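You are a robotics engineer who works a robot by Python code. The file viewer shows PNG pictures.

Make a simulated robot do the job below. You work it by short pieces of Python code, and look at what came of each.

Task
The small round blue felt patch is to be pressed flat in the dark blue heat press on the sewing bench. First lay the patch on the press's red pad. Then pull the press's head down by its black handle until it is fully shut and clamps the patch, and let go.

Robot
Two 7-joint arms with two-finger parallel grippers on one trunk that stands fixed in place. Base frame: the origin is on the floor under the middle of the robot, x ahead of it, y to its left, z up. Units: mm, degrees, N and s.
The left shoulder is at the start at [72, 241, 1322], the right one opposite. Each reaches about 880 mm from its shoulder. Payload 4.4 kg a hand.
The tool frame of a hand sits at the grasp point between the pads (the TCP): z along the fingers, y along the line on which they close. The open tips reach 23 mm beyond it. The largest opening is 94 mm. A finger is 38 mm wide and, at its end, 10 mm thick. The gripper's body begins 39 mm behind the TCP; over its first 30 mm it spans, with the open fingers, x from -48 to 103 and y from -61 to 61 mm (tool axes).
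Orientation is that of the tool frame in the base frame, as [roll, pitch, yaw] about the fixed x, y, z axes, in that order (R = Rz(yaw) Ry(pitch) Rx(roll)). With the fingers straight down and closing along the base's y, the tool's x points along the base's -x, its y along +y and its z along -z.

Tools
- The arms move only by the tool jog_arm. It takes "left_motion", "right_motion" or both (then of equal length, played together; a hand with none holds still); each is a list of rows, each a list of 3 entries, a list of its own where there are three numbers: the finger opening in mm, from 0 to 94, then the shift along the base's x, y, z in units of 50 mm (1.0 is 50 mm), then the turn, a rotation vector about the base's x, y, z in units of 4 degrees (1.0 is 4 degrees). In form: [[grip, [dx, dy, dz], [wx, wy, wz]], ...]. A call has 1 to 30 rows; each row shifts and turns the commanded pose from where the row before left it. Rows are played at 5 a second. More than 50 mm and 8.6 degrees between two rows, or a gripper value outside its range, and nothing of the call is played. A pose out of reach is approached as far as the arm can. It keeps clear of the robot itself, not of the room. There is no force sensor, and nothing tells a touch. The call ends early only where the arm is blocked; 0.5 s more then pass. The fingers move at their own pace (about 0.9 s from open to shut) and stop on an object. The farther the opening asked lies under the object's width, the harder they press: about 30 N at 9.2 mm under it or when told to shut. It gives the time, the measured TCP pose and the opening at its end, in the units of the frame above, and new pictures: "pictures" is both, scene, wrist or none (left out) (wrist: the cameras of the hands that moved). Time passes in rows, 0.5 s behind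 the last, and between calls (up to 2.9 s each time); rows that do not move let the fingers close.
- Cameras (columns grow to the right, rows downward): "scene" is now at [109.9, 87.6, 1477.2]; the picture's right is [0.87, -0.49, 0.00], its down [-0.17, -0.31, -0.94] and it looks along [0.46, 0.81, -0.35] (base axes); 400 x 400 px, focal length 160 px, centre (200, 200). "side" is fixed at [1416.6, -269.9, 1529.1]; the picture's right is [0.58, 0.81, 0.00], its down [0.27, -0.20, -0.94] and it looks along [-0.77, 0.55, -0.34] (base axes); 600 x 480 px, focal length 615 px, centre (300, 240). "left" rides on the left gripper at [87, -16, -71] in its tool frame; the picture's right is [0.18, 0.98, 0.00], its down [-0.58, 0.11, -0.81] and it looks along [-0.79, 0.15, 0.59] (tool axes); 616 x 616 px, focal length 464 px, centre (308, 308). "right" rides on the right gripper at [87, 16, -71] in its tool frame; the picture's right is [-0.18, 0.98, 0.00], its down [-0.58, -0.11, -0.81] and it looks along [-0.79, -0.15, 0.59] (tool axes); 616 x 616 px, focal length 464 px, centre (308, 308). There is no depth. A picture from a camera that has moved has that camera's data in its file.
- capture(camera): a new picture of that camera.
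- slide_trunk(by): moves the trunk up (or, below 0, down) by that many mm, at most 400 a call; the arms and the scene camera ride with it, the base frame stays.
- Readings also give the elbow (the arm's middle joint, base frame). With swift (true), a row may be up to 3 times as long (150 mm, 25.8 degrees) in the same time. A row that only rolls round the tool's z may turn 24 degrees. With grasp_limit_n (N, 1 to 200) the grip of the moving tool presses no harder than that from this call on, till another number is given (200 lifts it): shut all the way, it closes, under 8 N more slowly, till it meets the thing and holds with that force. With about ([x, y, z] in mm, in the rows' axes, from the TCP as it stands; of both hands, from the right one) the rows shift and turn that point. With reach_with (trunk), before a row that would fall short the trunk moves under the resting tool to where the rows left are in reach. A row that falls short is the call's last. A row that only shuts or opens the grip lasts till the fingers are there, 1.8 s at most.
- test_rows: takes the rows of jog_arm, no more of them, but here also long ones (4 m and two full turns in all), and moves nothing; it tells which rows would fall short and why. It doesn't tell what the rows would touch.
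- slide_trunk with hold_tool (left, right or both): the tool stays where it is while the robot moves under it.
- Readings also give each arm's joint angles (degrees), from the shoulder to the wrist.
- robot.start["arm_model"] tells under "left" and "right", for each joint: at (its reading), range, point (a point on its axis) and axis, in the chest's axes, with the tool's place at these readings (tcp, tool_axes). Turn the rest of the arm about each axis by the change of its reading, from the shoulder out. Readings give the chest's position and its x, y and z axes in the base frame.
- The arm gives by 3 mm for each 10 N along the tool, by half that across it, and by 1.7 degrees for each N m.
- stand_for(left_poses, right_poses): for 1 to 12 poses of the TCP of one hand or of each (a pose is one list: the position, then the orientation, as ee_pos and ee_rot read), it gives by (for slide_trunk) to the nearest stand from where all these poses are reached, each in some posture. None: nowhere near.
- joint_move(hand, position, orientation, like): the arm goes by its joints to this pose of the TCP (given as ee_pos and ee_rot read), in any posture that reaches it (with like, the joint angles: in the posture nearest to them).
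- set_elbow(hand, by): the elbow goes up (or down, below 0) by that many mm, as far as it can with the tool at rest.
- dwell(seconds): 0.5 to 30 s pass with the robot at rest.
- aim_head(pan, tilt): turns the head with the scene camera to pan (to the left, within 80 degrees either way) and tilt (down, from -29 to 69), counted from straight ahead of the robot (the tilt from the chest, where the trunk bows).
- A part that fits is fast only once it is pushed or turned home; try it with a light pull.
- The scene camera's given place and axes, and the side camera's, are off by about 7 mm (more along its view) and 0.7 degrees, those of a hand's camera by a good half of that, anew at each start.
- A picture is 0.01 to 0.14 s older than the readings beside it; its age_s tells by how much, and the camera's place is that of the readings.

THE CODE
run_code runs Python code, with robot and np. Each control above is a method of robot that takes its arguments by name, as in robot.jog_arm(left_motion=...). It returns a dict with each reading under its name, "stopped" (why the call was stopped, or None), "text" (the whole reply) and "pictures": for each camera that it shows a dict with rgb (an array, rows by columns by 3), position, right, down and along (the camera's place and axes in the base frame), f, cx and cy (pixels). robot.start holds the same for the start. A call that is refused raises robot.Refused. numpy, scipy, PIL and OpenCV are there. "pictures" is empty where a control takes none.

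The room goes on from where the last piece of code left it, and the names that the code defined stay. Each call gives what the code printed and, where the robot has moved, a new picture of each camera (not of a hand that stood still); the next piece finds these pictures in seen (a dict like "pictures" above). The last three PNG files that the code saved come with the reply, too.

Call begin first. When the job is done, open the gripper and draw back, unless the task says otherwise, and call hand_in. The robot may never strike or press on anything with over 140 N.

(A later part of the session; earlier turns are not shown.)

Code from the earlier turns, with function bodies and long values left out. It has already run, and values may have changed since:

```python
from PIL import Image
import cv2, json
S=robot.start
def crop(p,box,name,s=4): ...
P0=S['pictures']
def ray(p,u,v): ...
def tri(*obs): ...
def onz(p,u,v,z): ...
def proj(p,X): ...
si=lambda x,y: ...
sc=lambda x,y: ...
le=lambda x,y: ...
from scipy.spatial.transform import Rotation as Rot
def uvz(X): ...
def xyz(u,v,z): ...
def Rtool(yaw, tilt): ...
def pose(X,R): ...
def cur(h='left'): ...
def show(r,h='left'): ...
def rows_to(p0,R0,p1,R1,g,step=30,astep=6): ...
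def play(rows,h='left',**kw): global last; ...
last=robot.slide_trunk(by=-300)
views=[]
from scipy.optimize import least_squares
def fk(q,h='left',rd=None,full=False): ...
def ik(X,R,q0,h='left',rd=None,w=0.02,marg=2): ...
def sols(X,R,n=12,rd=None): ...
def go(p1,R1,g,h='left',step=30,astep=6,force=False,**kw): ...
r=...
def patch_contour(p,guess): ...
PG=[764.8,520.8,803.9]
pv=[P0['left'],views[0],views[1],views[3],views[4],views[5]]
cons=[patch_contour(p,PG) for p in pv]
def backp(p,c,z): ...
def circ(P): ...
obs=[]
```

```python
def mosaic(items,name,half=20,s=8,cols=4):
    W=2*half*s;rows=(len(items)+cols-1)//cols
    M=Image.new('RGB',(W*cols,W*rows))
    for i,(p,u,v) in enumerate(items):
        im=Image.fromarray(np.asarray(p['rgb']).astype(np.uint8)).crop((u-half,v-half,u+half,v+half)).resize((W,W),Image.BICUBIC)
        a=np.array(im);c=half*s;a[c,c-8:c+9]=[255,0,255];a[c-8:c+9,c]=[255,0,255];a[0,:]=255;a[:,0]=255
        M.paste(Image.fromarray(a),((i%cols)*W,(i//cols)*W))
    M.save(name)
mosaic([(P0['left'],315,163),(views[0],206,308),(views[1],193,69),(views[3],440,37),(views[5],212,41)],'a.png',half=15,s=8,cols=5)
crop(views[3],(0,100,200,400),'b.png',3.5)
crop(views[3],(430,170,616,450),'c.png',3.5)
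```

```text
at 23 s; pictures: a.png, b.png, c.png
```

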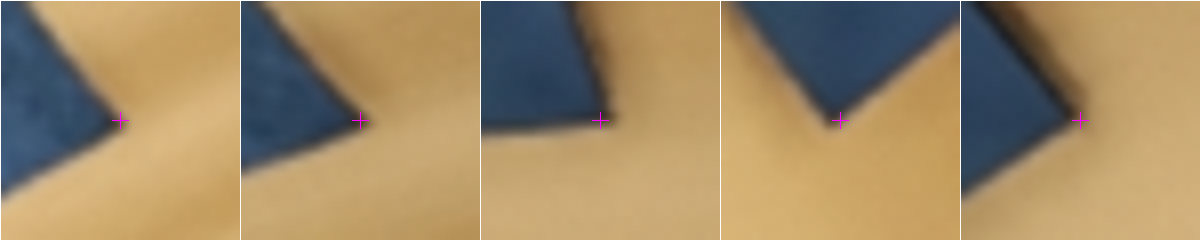

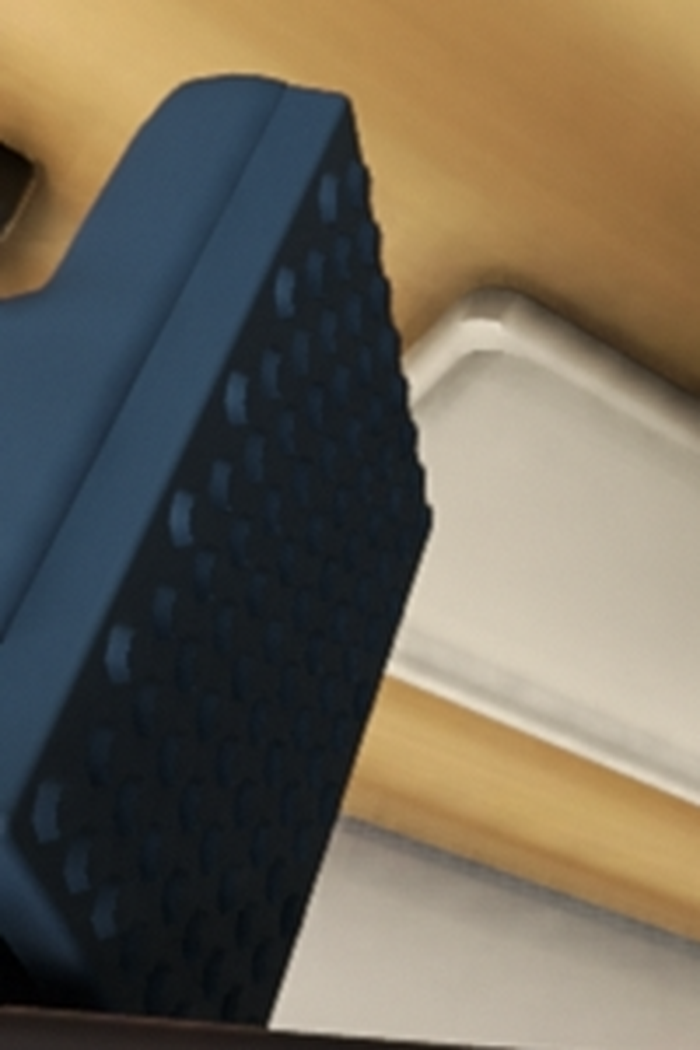

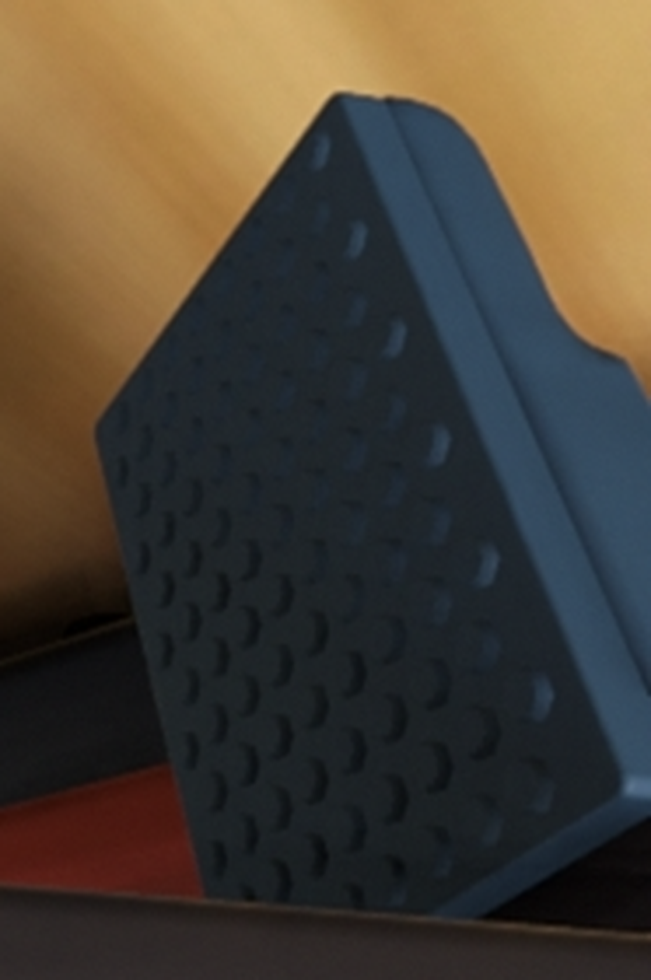

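```python
def camR(p): return np.array([p['right'],p['down'],p['along']]).T
# nominal camera in tool frame from the last reading
pl=last['pictures']['left'];p0,R0=cur()
Rtc=R0.as_matrix().T@camR(pl); ttc=R0.as_matrix().T@(pl['position']-p0);print(Rtc.T.round(3),ttc.round(1))
toolcam=dict(position=ttc,right=Rtc[:,0],down=Rtc[:,1],along=Rtc[:,2],f=pl['f'],cx=308.,cy=308.)
def corr(p,k):
    Rm=camR(p);q=dict(p);q['position']=p['position']+Rm@k[:3]
    R2=Rm@Rot.from_rotvec(k[3:6],degrees=True).as_matrix();q['right'],q['down'],q['along']=R2.T;return q
fing=[((19,-1),(99.1,127.7)),((-19,-1),(123.1,247.1)),((19,1),(526.3,197.1)),((-19,1),(457.4,293.4))]
for (x,s),px in fing: print(proj(toolcam,[x,47*s,23]).round(1),px)
cloth=[(P0['left'],315.3,163.5),(views[0],206.8,308.6),(views[1],194.3,69.6),(views[3],439.2,38.2),(views[5],211.7,41.5)]
def res(x):
    k=x[:6];pc=x[6:9];cc=x[9:12];r=[]
    for p,u,v in obs: r+=list(proj(corr(p,k),pc)-[u,v])
    for p,u,v in cloth: r+=list((proj(corr(p,k),cc)-[u,v]))
    tc=corr(toolcam,k)
    for (xx,s),px in fing: r+=list((proj(tc,[xx/19*x[12],x[13]*s,x[14]])-px)/1.5)
    r+=list(k[:3]/3)+list(k[3:]/0.4)+[(x[12]-19)/.7,(x[13]-47)/1,(x[14]-23)/.4]
    return np.array(r)
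s=least_squares(res,np.r_[np.zeros(6),759,521,803,tri(*cloth)[0],19,47,23])
print(s.x.round(2));print(s.fun.round(1));print(np.sqrt(np.diag(np.linalg.inv(s.jac.T@s.jac))).round(2))
K=s.x[:6];PC=s.x[6:9];print(uvz(PC))
```

```text
[[ 0.185  0.983 -0.003]
 [-0.581  0.107 -0.807]
 [-0.792  0.151  0.591]] [ 87.9 -14.7 -71.9]
[111.7 132.9] (99.1, 127.7)
[131.2 247.2] (123.1, 247.1)
[492.4 192.4] (526.3, 197.1)
[433.7 284. ] (457.4, 293.4)
[-3.2200e+00 -1.2400e+00  7.8400e+00  4.1000e-01  1.7000e-01  7.0000e-02
  7.6113e+02  5.2036e+02  8.0058e+02  7.2316e+02  4.5952e+02  8.0162e+02
  1.8750e+01  4.9260e+01  2.2840e+01]
[-0.3 -0.2 -1.2  0.5  0.4 -0.8 -0.2 -1.4  1.5  0.1  0.2  1.8  0.2  0.
 -0.9  0.6  0.9 -1.7  0.6 -0.6  0.7  1.6 -0.3  0.4 -0.9  2.1 -1.2 -1.1
 -0.4 -1.9 -1.1 -0.4  2.6  1.   0.4  0.2 -0.4  2.3 -0.4]
[0.29 0.52 1.23 0.1  0.08 0.15 0.45 0.49 0.95 0.5  0.52 0.84 0.28 0.53
 0.4 ]
[ 906.1 -170.2  800.6]
at 23 s; pictures: none, as the robot has not moved
```

```python
for p,rd in [(P0['left'],S)]:
    R0=Rot.from_euler('xyz',rd['left_ee_rot'],degrees=True).as_matrix();print(R0.T@(p['position']-rd['left_ee_pos']))
toolcam['position']=np.array([87.,-16,-71])
def fit(usef,fs,fingw):
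    def cr(p,x):
        q=corr(p,x[:6]);q['f']=p['f']*(1+x[15]/100);return q
    def res(x):
        pc=x[6:9];cc=x[9:12];r=[]
        for p,u,v in obs: r+=list(proj(cr(p,x),pc)-[u,v])
        for p,u,v in cloth: r+=list((proj(cr(p,x),cc)-[u,v]))
        tc=cr(toolcam,x)
        for (xx,s),px in fing: r+=list((proj(tc,[xx/19*x[12],x[13]*s,x[14]])-px)/1.5*usef)
        r+=list(x[:3]/[4,4,10])+list(x[3:6]/0.5)+[(x[12]-19)/.7,(x[13]-47)/fingw,(x[14]-23)/.4,x[15]/fs]
        return np.array(r)
    s=least_squares(res,np.r_[np.zeros(6),759,521,803,tri(*cloth)[0],19,47,23,0])
    np.set_printoptions(suppress=True,linewidth=160)
    print(s.x.round(2),'cost',s.cost.round(1));print(np.sqrt(np.diag(np.linalg.inv(s.jac.T@s.jac))).round(2));print(s.fun.round(1));return s
s0=fit(0,.01,1);s1=fit(1,.01,3);s2=fit(1,3,3);s3=fit(0,3,1)
```

```text
[ 85.9        -15.27658183 -70.72677037]
[ -2.11   2.23   6.52   0.48   0.05   0.37 760.17 520.85 804.65 722.21 460.39 805.7   19.    47.    23.    -0.  ] cost 4.4
[0.61 3.31 2.09 0.11 0.09 0.22 0.52 0.51 4.03 0.67 0.69 4.08 0.7  1.   0.4  0.01]
[-0.1 -0.4 -0.1  0.5  0.1 -0.6 -0.4 -0.7  1.   0.4 -0.4  0.5  0.4 -0.1  0.2  0.8  0.5 -1.3 -0.3  0.3 -0.4  0.3  0.  -0.   0.  -0.  -0.  -0.  -0.  -0.  -0.5
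  0.6  0.7  1.   0.1  0.7  0.   0.   0.  -0. ]
[ -1.72  -1.2    8.23   0.45   0.05  -0.03 760.42 520.74 800.69 722.66 459.97 801.69  18.53  48.8   22.95  -0.  ] cost 11.2
[0.29 0.58 1.57 0.1  0.08 0.15 0.46 0.49 0.98 0.55 0.6  0.86 0.31 0.68 0.4  0.01]
[ 0.4 -0.1 -1.   0.4  0.5 -0.9 -0.5 -0.6  1.2  0.  -0.3  1.1  0.9  0.2 -0.8  0.6  0.8 -1.9 -0.3  0.5 -0.4  0.6  0.2  0.2 -0.6  1.9 -0.2 -0.8  0.4 -1.7 -0.4
 -0.3  0.8  0.9  0.1 -0.1 -0.7  0.6 -0.1 -0. ]
[ -1.81  -2.11  12.22   0.26   0.1   -0.08 760.44 520.76 801.19 723.1  460.37 802.1   18.13  47.75  22.96  -1.35] cost 9.6
[0.29 0.75 2.65 0.15 0.08 0.15 0.45 0.49 1.02 0.6  0.64 0.88 0.37 0.89 0.4  0.73]
[-0.1  0.1 -0.9 -0.3  0.4 -0.7 -0.5 -0.3  1.1 -0.1 -0.3  1.2  0.8  0.6 -0.2  0.3  0.7 -1.3 -0.2  0.3 -0.4  0.5 -0.   0.  -0.3  1.8 -0.  -0.6  0.2 -1.6 -0.5
 -0.5  1.2  0.5  0.2 -0.2 -1.2  0.2 -0.1 -0.4]
[ -2.07   1.47  10.76   0.28   0.09   0.24 760.22 520.92 805.54 722.83 460.94 806.49  19.    47.    23.    -1.25] cost 3.4
[0.6  3.35 3.62 0.17 0.1  0.24 0.51 0.51 4.06 0.8  0.79 4.11 0.7  1.   0.4  0.88]
[-0.4 -0.3 -0.2 -0.1 -0.1 -0.5 -0.4 -0.4  0.9  0.3 -0.3  0.7  0.5  0.4  0.5  0.6  0.3 -0.8 -0.3  0.2 -0.4  0.   0.  -0.   0.  -0.  -0.  -0.  -0.  -0.  -0.5
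  0.4  1.1  0.6  0.2  0.5  0.   0.   0.  -0.4]
at 23 s; pictures: none, as the robot has not moved
```

```python
K=s1.x[:6];PC=s1.x[6:9]
def chain(wps,g,step=30,astep=6,start=None):
    p,R=start or cur();rows=[]
    for X,R1 in wps:
        rows+=rows_to(p,R,X,R1,g,step,astep);p,R=np.array(X,float),R1
    return rows
for yaw in (45,60,30):
    rows=chain([(xyz(780,-100,980),Rtool(yaw,20)),(xyz(770,138,980),Rtool(yaw,30)),(xyz(888,138,920),Rtool(yaw,30))],94,45,8)
    print(yaw,len(rows),robot.test_rows(left_motion=rows)['text'])
```

```text
45 15 left hand would fall short: row 10, 11, 12 (row 10: joint 2 at its end (1 is at the shoulder); short by 12.0 mm and 1.0 degrees; another posture of the arm reaches the last pose; with reach_with the robot looks for a place from which the rows are in reach)
60 17 left hand would fall short: row 13, 14 (row 13: joint 2 at its end (1 is at the shoulder); short by 33.0 mm and 1.0 degrees; another posture of the arm reaches the last pose; with reach_with the robot looks for a place from which the rows are in reach)
30 13 left hand would fall short: row 8, 9, 10 (row 8: joint 2 at its end (1 is at the shoulder); short by 28.0 mm and 1.0 degrees; another posture of the arm reaches the last pose; with reach_with the robot looks for a place from which the rows are in reach)
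at 23 s; pictures: scene, side
```

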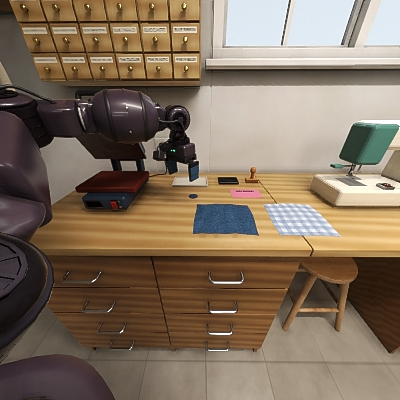

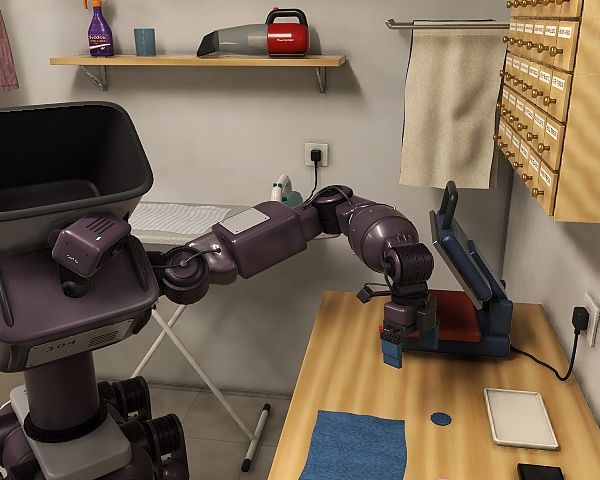

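```python
r=go(xyz(750,-80,1000),Rtool(45,15),94)
last=robot.slide_trunk(by=100,hold_tool='left');print(last['text'])
for yaw in (45,):
    rows=chain([(xyz(750,138,990),Rtool(yaw,30)),(xyz(888,138,920),Rtool(yaw,30))],94,45,8)
    print(yaw,len(rows),robot.test_rows(left_motion=rows)['text'])
```

```text
t 24.7 stopped None pos [ 586.4  474.3 1001.1] uvz [ 750.   -79.3 1001.1] rot [-180.0, 14.9, -134.9] grip 93.8 
  joints [100.9, 133.7, -48.2, 124.7, -75.6, 79.9, -107.4] elbow [233.5, 568.7, 1174.6] chest [219.2, 1.1, 1014.8] [-24.0, 365.0]
t: 26.9
left_ee_pos: [588.3, 474.9, 999.7]
left_ee_rot: [179.9, 14.8, -135.1]
left_grip_width: 93.8
left_joint angles: [84.5, 111.5, -62.2, 118.9, -91.5, 74.6, -100.5]
left_elbow: [251.0, 593.2, 1220.6]
right_ee_pos: [429.4, -219.4, 1190.6]
right_ee_rot: [179.9, -0.1, 179.8]
right_grip_width: 93.9
right_joint angles: [103.6, 79.1, -22.7, 135.8, -47.8, 115.0, -85.9]
right_elbow: [426.1, -527.3, 1186.0]
trunk travel left (down, up): [-124.0, 265.0]
chest position: [147.7, 0.2, 1114.8]
chest axes: [[0.8913, 0.0, -0.4535], [0.0, 1.0, -0.0001], [0.4535, 0.0001, 0.8913]]
head pan, tilt: [45.0, 30.0]
45 9 every row is in reach
at 27 s; pictures: scene, right, left, side
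```

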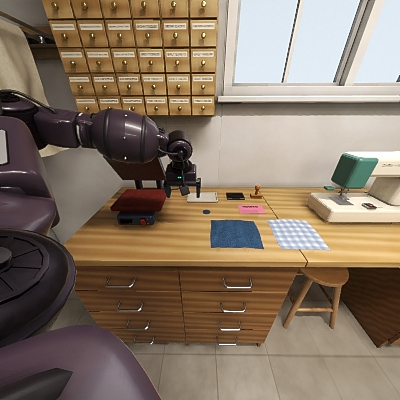

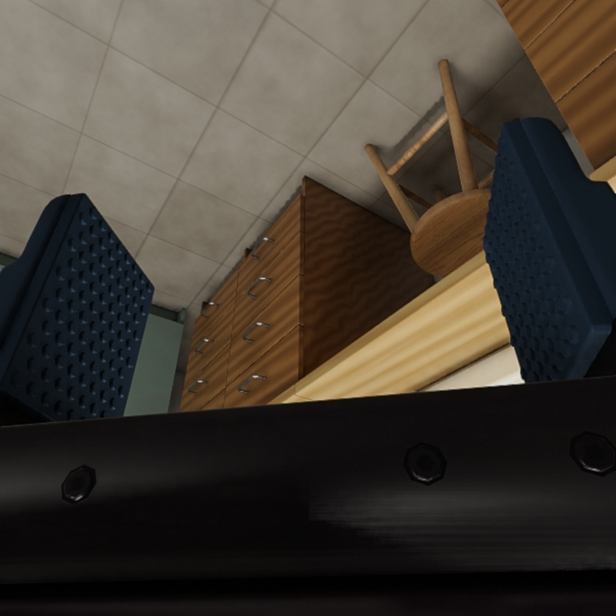

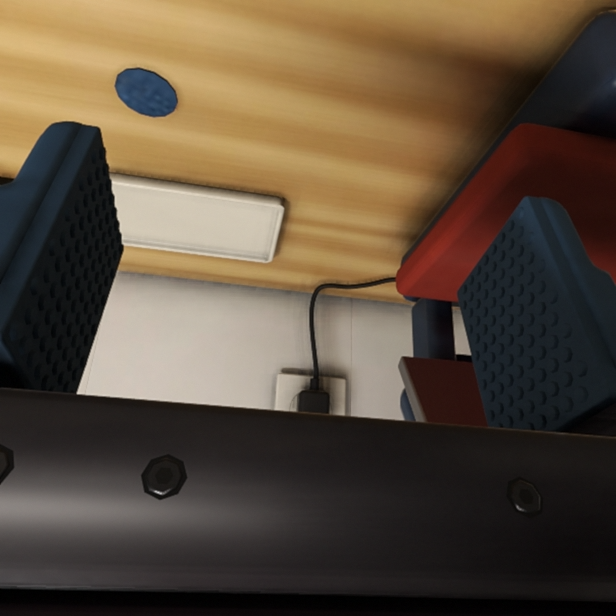

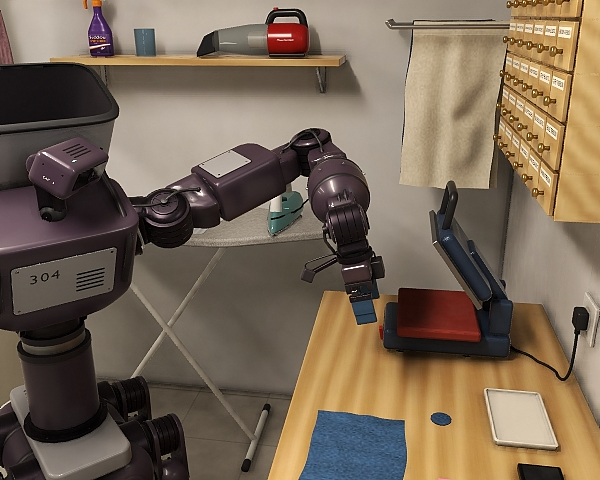

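```python
views.append(last['pictures']['left'] if last['pictures'] else seen['left'])
pr=[]
for i,(X,R) in enumerate([(xyz(745,138,1010),Rtool(45,12)),(xyz(730,120,1130),Rtool(45,25)),(xyz(770,120,1190),Rtool(45,45))]):
    r=go(X,R,94,pictures='both')
    if r:
        pr.append(r['pictures']['left']);crop(pr[-1],(0,0,616,440),'v%d.png'%i,1.6)
```

```text
t 29.0 stopped None pos [ 428.7  623.4 1009.8] uvz [ 743.9  137.7 1009.8] rot [-179.7, 12.1, -134.7] grip 93.8 
  joints [84.0, 140.2, -82.2, 118.7, -76.2, 56.6, -134.3] elbow [89.6, 550.1, 1298.7] chest [146.9, -0.3, 1116.8] [-124.0, 265.0]
t 30.5 stopped None pos [ 430.6  601.1 1129.8] uvz [ 729.5  120.6 1129.8] rot [179.6, 24.9, -135.3] grip 93.8 
  joints [97.5, 146.6, -71.1, 123.0, -81.6, 70.7, -129.4] elbow [35.3, 536.2, 1279.4] chest [146.7, -0.3, 1115.4] [-124.0, 265.0]
t 31.7 stopped None pos [ 459.5  631.5 1191.2] uvz [ 771.5  121.6 1191.2] rot [179.9, 45.0, -135.2] grip 93.8 
  joints [102.3, 146.2, -68.8, 121.6, -97.5, 65.0, -124.8] elbow [32.1, 543.3, 1266.9] chest [146.4, 0.2, 1115.7] [-124.0, 265.0]
at 32 s; pictures: scene, left, side, v0.png, v1.png, v2.png
```

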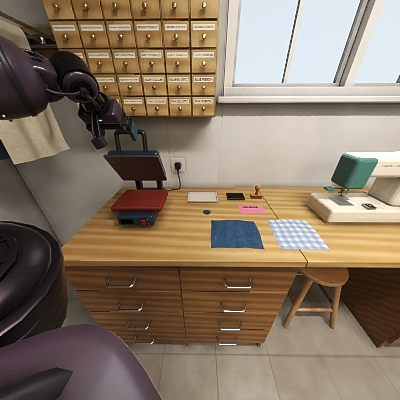

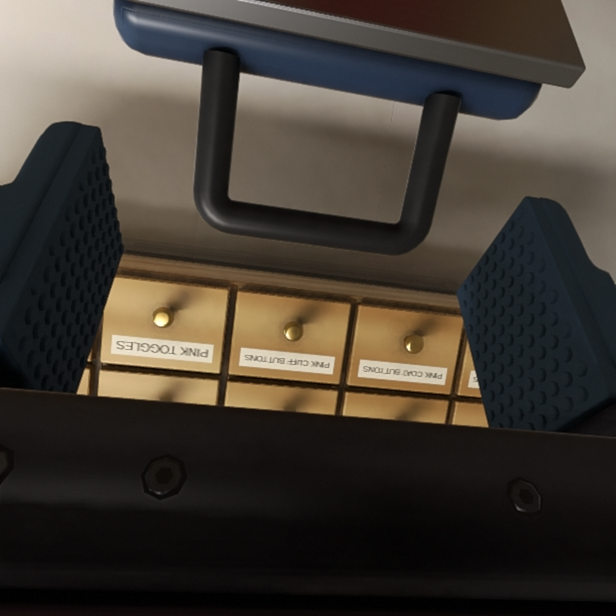

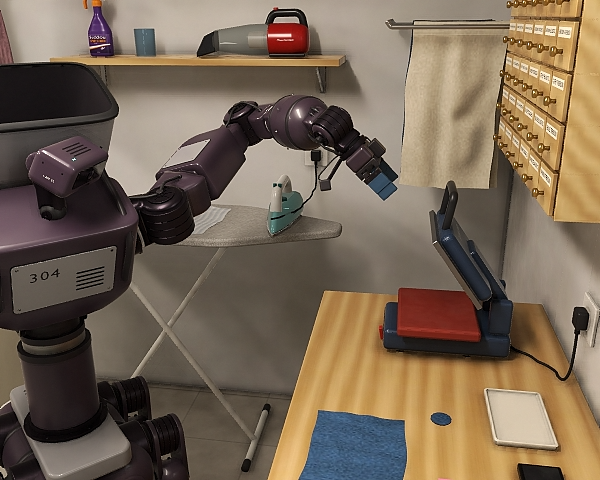

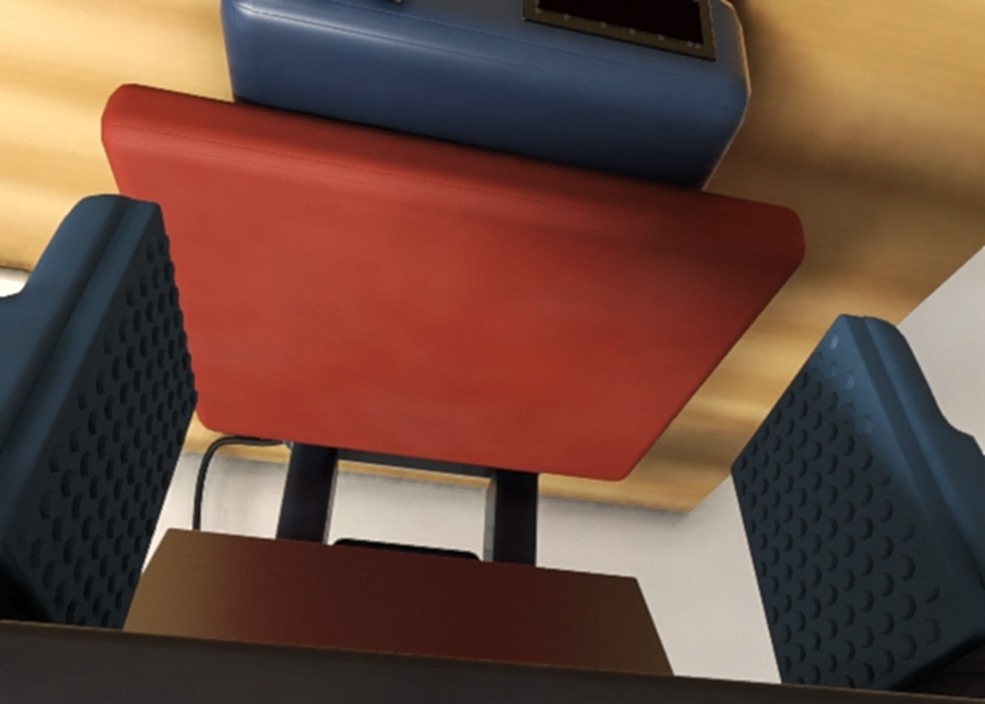

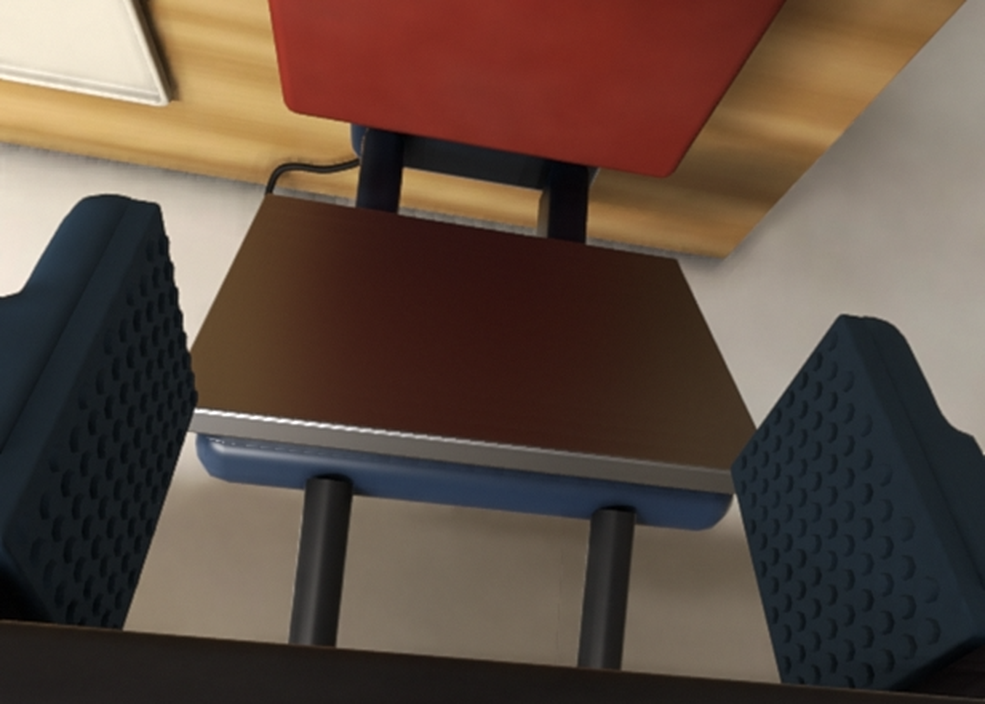

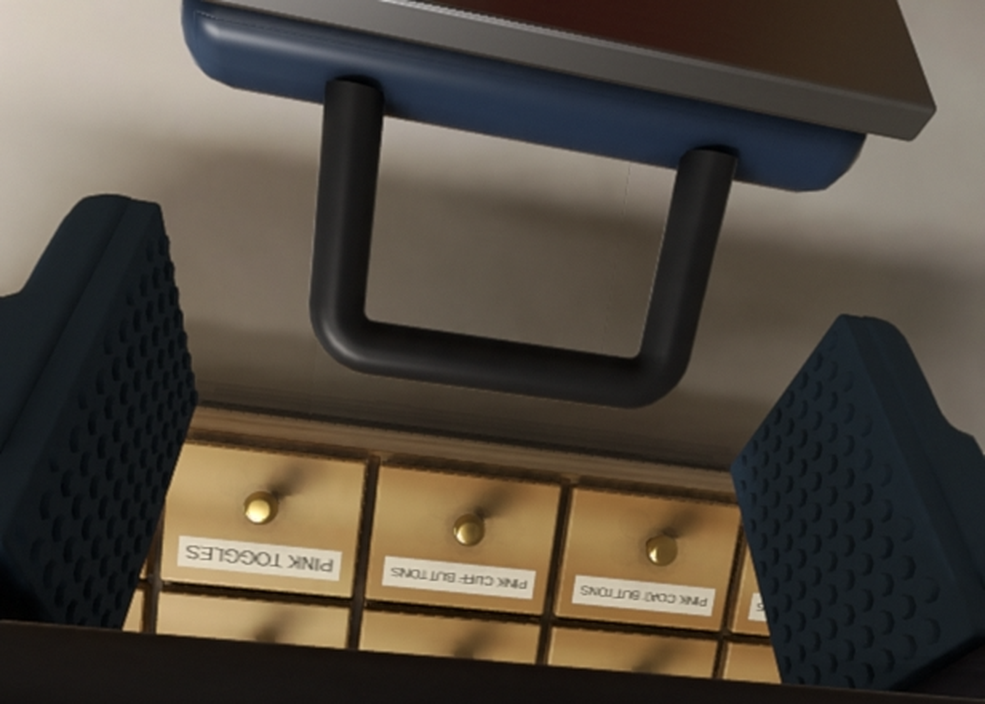

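```python
for i,(X,R) in enumerate([(xyz(830,110,1265),Rtool(45,15)),(xyz(800,-60,1200),Rtool(75,20)),(xyz(830,-140,1120),Rtool(95,30))]):
    r=go(X,R,94,pictures='both')
    if r:
        pr.append(r['pictures']['left']);crop(pr[-1],(0,0,616,440),'v%d.png'%i,1.6)
print(len(pr))
```

```text
t 33.3 stopped None pos [ 511.6  664.3 1265.9] uvz [ 831.5  108.  1265.9] rot [179.9, 14.9, -135.1] grip 93.8 
  joints [95.9, 122.9, -47.7, 84.7, -79.8, 104.1, -142.2] elbow [176.8, 583.7, 1261.1] chest [146.1, -0.6, 1115.4] [-124.0, 265.0]
t 35.1 stopped None pos [ 605.4  521.2 1199.6] uvz [ 796.6  -59.5 1199.6] rot [-180.0, 20.2, -104.8] grip 93.8 
  joints [92.9, 103.2, -39.9, 99.0, -93.1, 113.9, -86.1] elbow [298.9, 585.4, 1217.9] chest [146.1, -0.4, 1115.4] [-124.0, 265.0]
t 37.1 stopped None pos [ 687.   488.9 1116.4] uvz [ 831.5 -140.1 1116.4] rot [-179.8, 29.9, -84.9] grip 93.8 
  joints [105.7, 89.3, -63.8, 92.7, -105.4, 114.8, -62.7] elbow [380.5, 551.6, 1193.4] chest [147.9, 1.0, 1115.7] [-124.0, 265.0]
6
at 37 s; pictures: scene, left, side, v0.png, v1.png, v2.png
```

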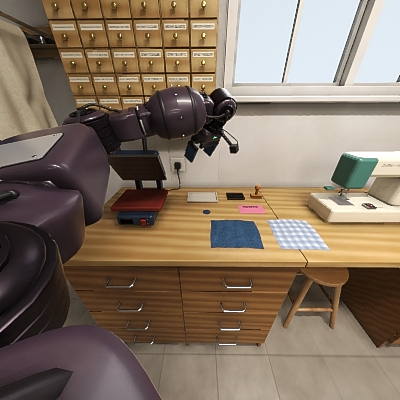

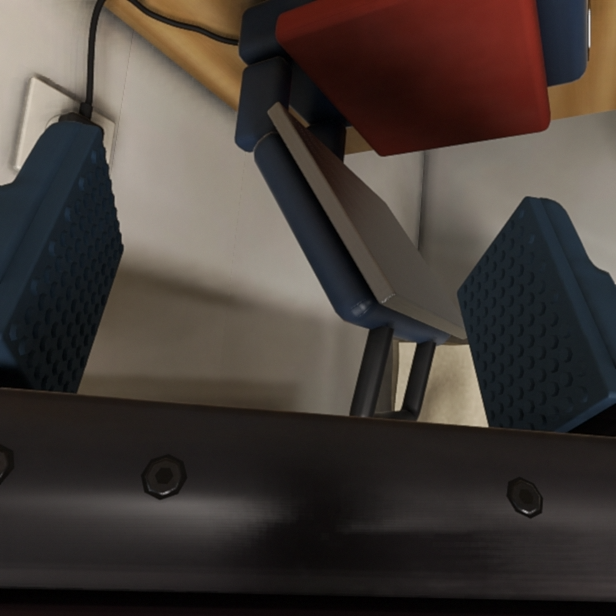

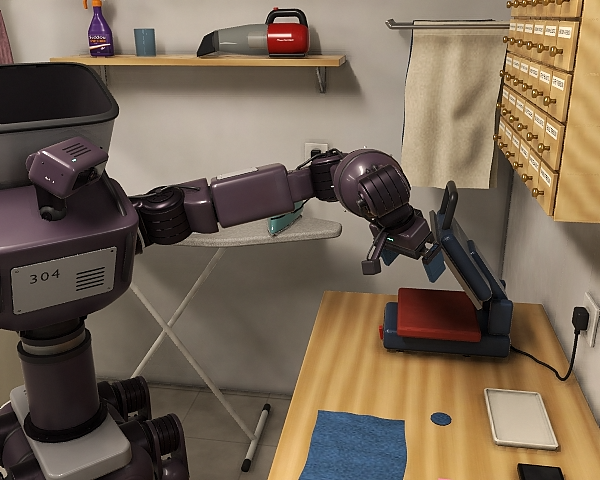

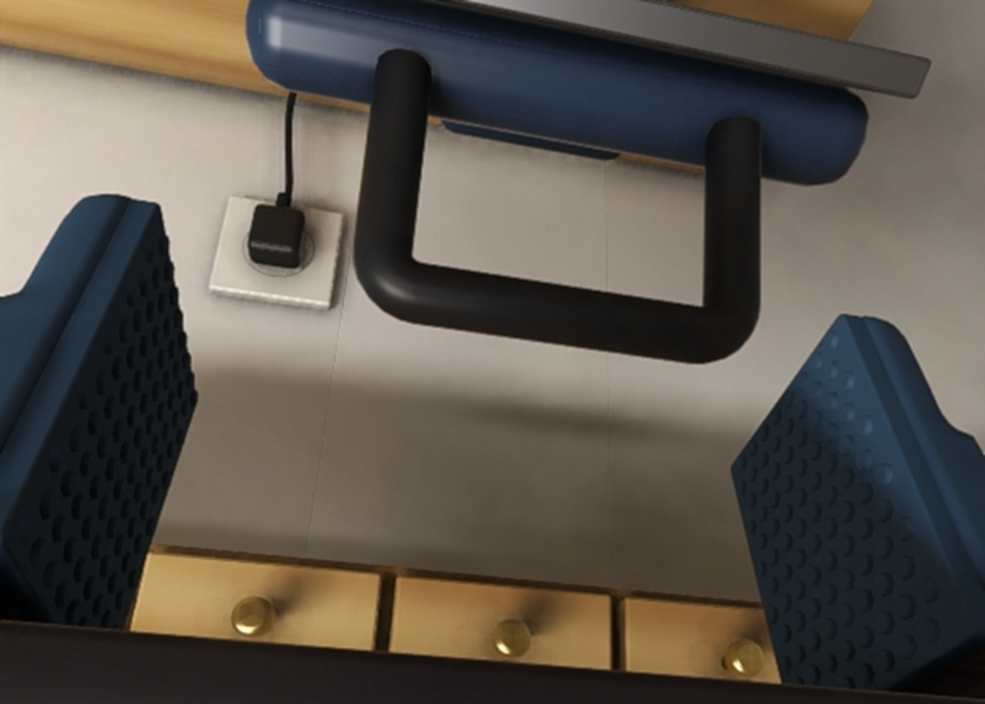

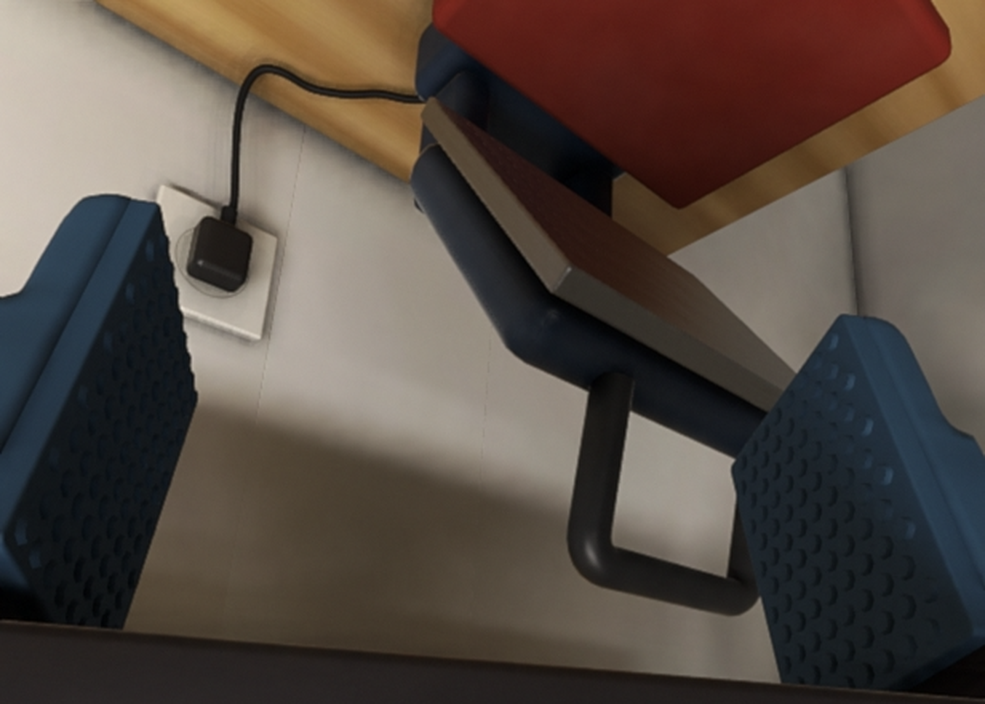

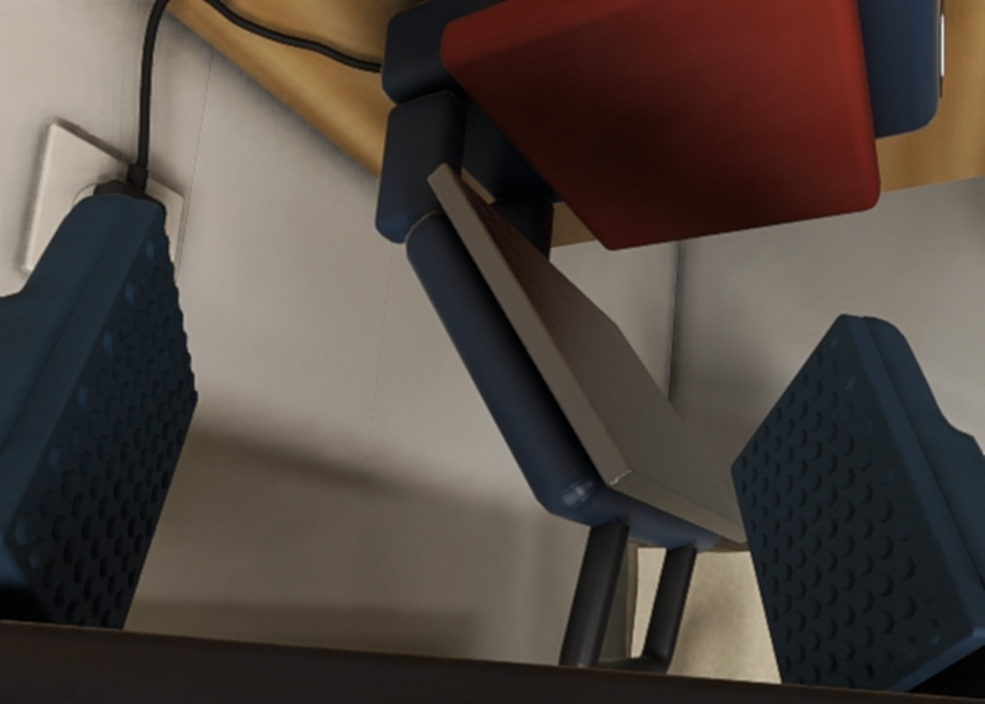

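```python
cp=[corr(p,K) for p in pr]
w=lambda i,x,y:(cp[i],x/1.6,y/1.6)
cv2_=corr(views[2],K); c0=corr(P0['left'],K)
def T(n,*o):
    x,e=tri(*o);print(n,uvz(x),e);return uvz(x)
a=T('plate back right',w(0,166,528),w(1,268,194),w(4,432,96),w(5,444,164),(cv2_,255,311))
b=T('plate back left',w(0,638,577),w(1,679,260),w(4,693,274),w(5,616,323),(cv2_,365,375))
c=T('plate front right',w(4,572,266),w(5,631,472),(c0,316+508/3.3,790/3.3))
d=T('plate front left',w(2,936,108),w(3,931,59))
T('pad back right',w(0,199,427),w(1,287,111),(c0,316+503/3.3,642/3.3))
T('pad back left',w(0,626,481),w(1,673,178),w(4,680,210),w(5,610,251),(cv2_,357,330),(c0,316+952/3.3,438/3.3))
T('pad front left',w(0,808,255),w(4,955,58),w(5,882,206))
T('handle inner corner right',w(2,365,318),w(3,412,260),w(4,612,546))
T('handle inner corner left',w(2,638,358),w(3,704,307),w(4,728,580))
T('handle bar right',w(2,337,339),w(3,383,286),w(4,590,562))
T('handle bar left',w(2,660,386),w(3,732,338),w(4,745,601))
T('leg foot right',w(1,328,487),w(2,354,92),w(3,403,66),w(4,612,383),w(5,610,528))
```

```text
plate back right [980.5  29.8 940.2] [2.1, 1.7, 0.5, 1.2, 0.4]
plate back left [981.7 249.5 938.6] [0.6, 1.0, 0.8, 0.8, 0.9]
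plate front right [ 878.7   31.3 1086.3] [0.7, 0.5, 0.2]
plate front left [ 877.1  249.6 1084.7] [0.1, 0.1]
pad back right [990.6  31.5 882.8] [2.7, 0.9, 1.8]
pad back left [991.4 248.8 882.2] [0.4, 1.1, 0.5, 0.2, 0.2, 0.9]
pad front left [814.5 245.9 884.2] [0.4, 1.0, 1.3]
handle inner corner right [ 913.6   93.9 1164.8] [1.6, 0.4, 1.6]
handle inner corner left [ 919.8  186.7 1162.9] [0.5, 1.9, 1.8]
handle bar right [ 917.7   86.  1172.3] [1.5, 0.1, 1.5]
handle bar left [ 918.3  195.8 1172.2] [0.5, 0.3, 0.7]
leg foot right [ 905.5   84.  1101. ] [0.2, 1.4, 2.3, 1.0, 2.4]
at 37 s; pictures: none, as the robot has not moved
```

```python
RV=Rtool(45,0)
r=go(xyz(860,-170,960),Rtool(45,5),60)
r=go([PC[0],PC[1],860],RV,56,step=20,pictures='both')
def patch_now(p,z=801,guess=None):
    q=corr(p,K);c=patch_contour(q,guess if guess is not None else PC);cc,rr=circ(backp(q,c,z));return cc.round(1),rr.round(1)
print(patch_now(r['pictures']['left']))
```

```text
t 40.2 stopped None pos [728.4 487.7 961.9] uvz [ 859.9 -170.2  961.9] rot [-180.0, 4.8, -135.1] grip 60.0 
  joints [88.6, 87.2, -62.1, 84.4, -88.9, 84.0, -115.3] elbow [381.4, 560.5, 1143.9] chest [147.4, -1.0, 1116.1] [-124.0, 265.0]
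t 41.9 stopped None pos [759.6 519.2 863.2] uvz [ 904.2 -170.   863.2] rot [-180.0, 0.2, -135.0] grip 55.9 
  joints [83.9, 76.7, -65.2, 65.4, -87.4, 78.3, -126.7] elbow [421.3, 535.4, 1092.7] chest [145.6, -0.7, 1116.6] [-124.0, 265.0]
(array([761. , 520.1]), np.float64(20.3))
at 42 s; pictures: scene, left, side
```

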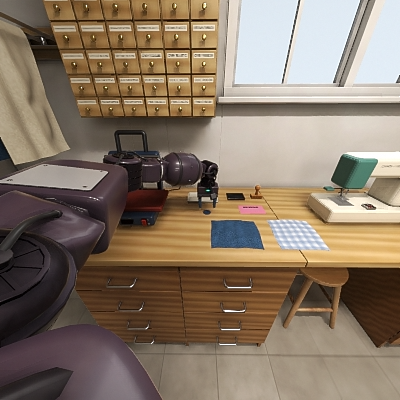

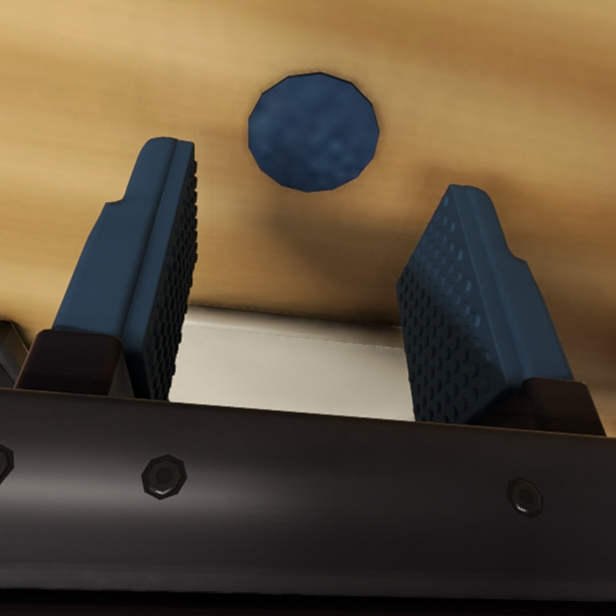

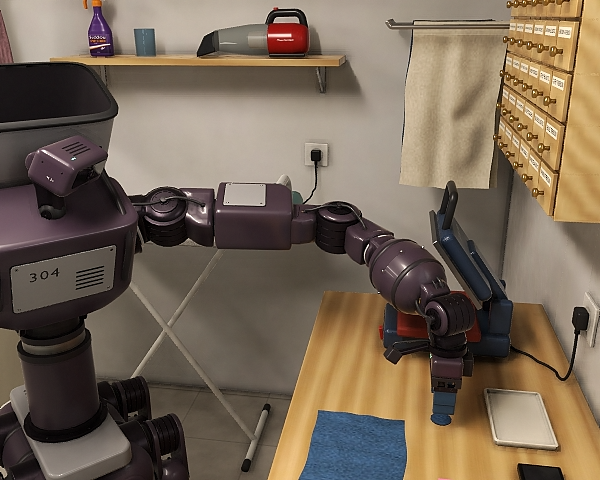

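```python
def jog(d,g,n=1,w=(0,0,0),quiet=True,**kw):
    global last
    rows=[[float(g),[float(a)/50/n for a in d],[float(a)/4/n for a in w]]]*n
    last=robot.jog_arm(left_motion=rows,**kw)
    if last['stopped']: print(last['text'])
    if not quiet: show(last)
    return last
TC=corr(toolcam,K)
def patch_tool(p):
    # centre of the flat patch in the tool frame (vertical tool), radius known
    q=corr(p,K);c=patch_contour(q,PC)
    cc,rr=circ(backp(TC,c,40.));
    z=TC['position'][2]+(40-TC['position'][2])*20.3/rr
    cc,rr=circ(backp(TC,c,z))
    M=cv2.moments(c.astype(np.float32))
    return np.r_[cc,z].round(2),np.round([M['m10']/M['m00'],M['m01']/M['m00']],2)
print(patch_tool(last['pictures']['left']))
jog([0.5,0.5,-26],56,4,pictures='wrist');print(last['left_ee_pos'],last['left_ee_rot'],patch_tool(last['pictures']['left']))
jog([0,0,-3],56,2,pictures='wrist');print(last['left_ee_pos'],last['left_ee_rot'],patch_tool(last['pictures']['left']))
```

```text
(array([-1.39,  0.99, 62.58]), array([313.12, 132.52]))
[759.8, 519.7, 836.4] [180.0, 0.2, -134.9] (array([-0.64, -0.24, 36.32]), array([310.13, 184.19]))
[759.8, 520.3, 833.9] [180.0, 0.2, -134.9] (array([-0.93, -0.62, 33.55]), array([308.72, 191.34]))
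at 44 s; pictures: scene, left, side
```

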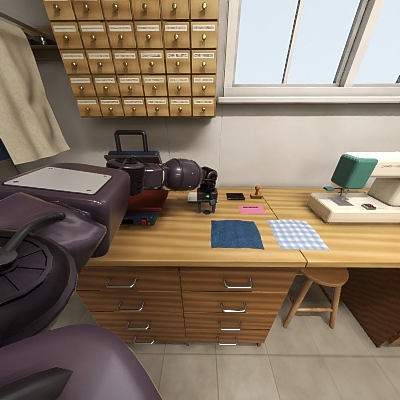

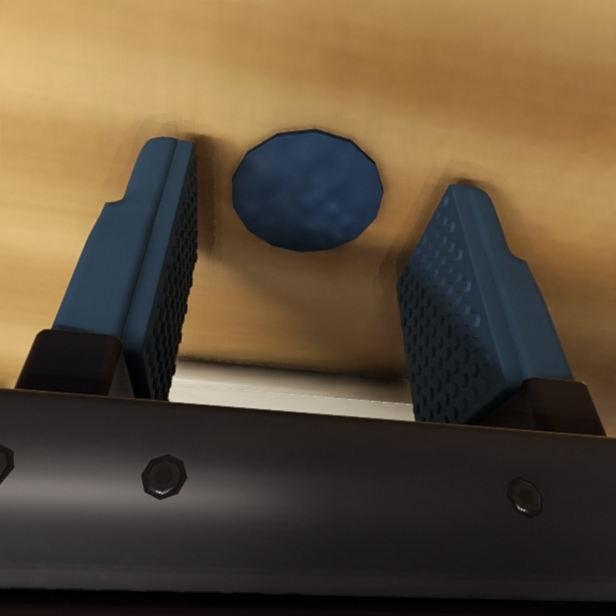

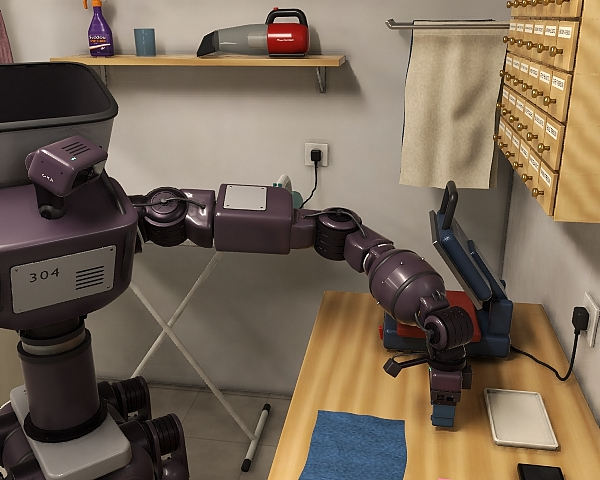

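```python
jog([0,0,-5],56,2,pictures='wrist');a=patch_tool(last['pictures']['left']);print(last['left_ee_pos'],last['left_ee_rot'],a)
prev=a[1][1]
for i in range(7):
    jog([0,0,-1.5],56,1,pictures='wrist');a=patch_tool(last['pictures']['left']);print(i,last['left_ee_pos'],last['left_ee_rot'],a,round(a[1][1]-prev,2))
    if a[1][1]-prev<1.5 or last['stopped']: break
    prev=a[1][1]
```

```text
[759.5, 520.3, 828.5] [180.0, 0.1, -134.9] (array([-0.95, -0.75, 28.84]), array([308.23, 202.89]))
0 [760.0, 521.2, 825.8] [180.0, 0.1, -134.9] (array([-1.18, -0.87, 26.7 ]), array([307.57, 208.92])) 6.03
1 [759.3, 521.0, 825.1] [180.0, 0.0, -135.0] (array([-1.21, -0.78, 25.37]), array([307.98, 212.47])) 3.55
2 [760.7, 520.8, 823.6] [-180.0, 0.0, -134.9] (array([-1.2 ,  0.54, 24.3 ]), array([313.26, 215.97])) 3.5
3 [760.4, 521.2, 823.6] [180.0, 0.1, -135.0] (array([-1.32, -0.47, 23.57]), array([309.12, 217.67])) 1.7
4 [760.3, 521.3, 823.6] [179.9, 0.1, -134.9] (array([-1.44, -0.68, 23.72]), array([308.22, 217.55])) -0.12
at 47 s; pictures: scene, left, side
```

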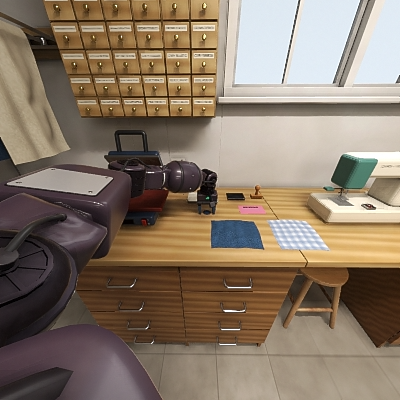

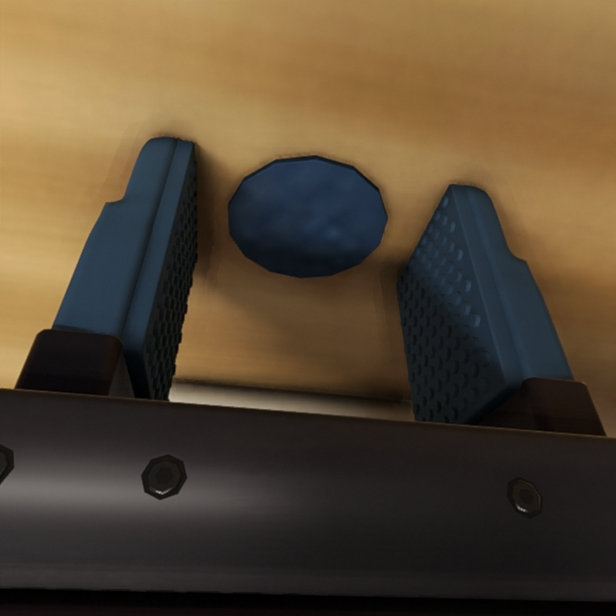

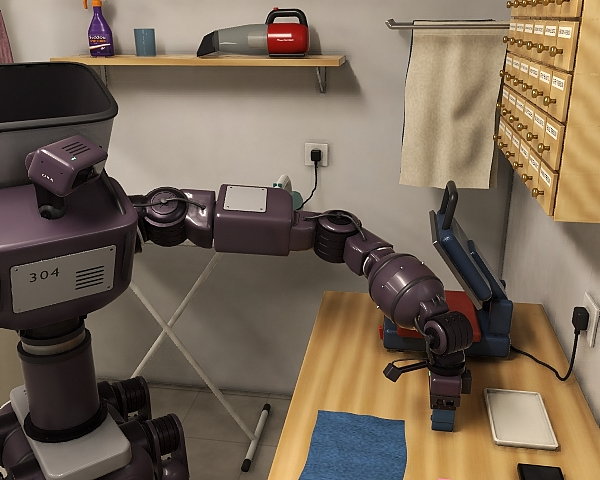

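```python
jog([0,0,0.7],56,1)
for i,g in enumerate([44,38,33]):
    jog([0,0,0],g,3,pictures='wrist');print(g,last['left_ee_pos'],last['left_ee_rot'],last['left_grip_width'])
    crop(last['pictures']['left'],(158,100,458,340),'v%d.png'%i,3)
```

```text
44 [760.3, 521.4, 823.6] [179.9, 0.0, -134.9] 43.8
38 [760.1, 521.4, 823.6] [179.9, 0.0, -134.9] 39.5
33 [760.0, 521.4, 823.6] [-179.9, 0.1, -135.1] 39.0
at 51 s; pictures: scene, left, side, v0.png, v1.png, v2.png
```

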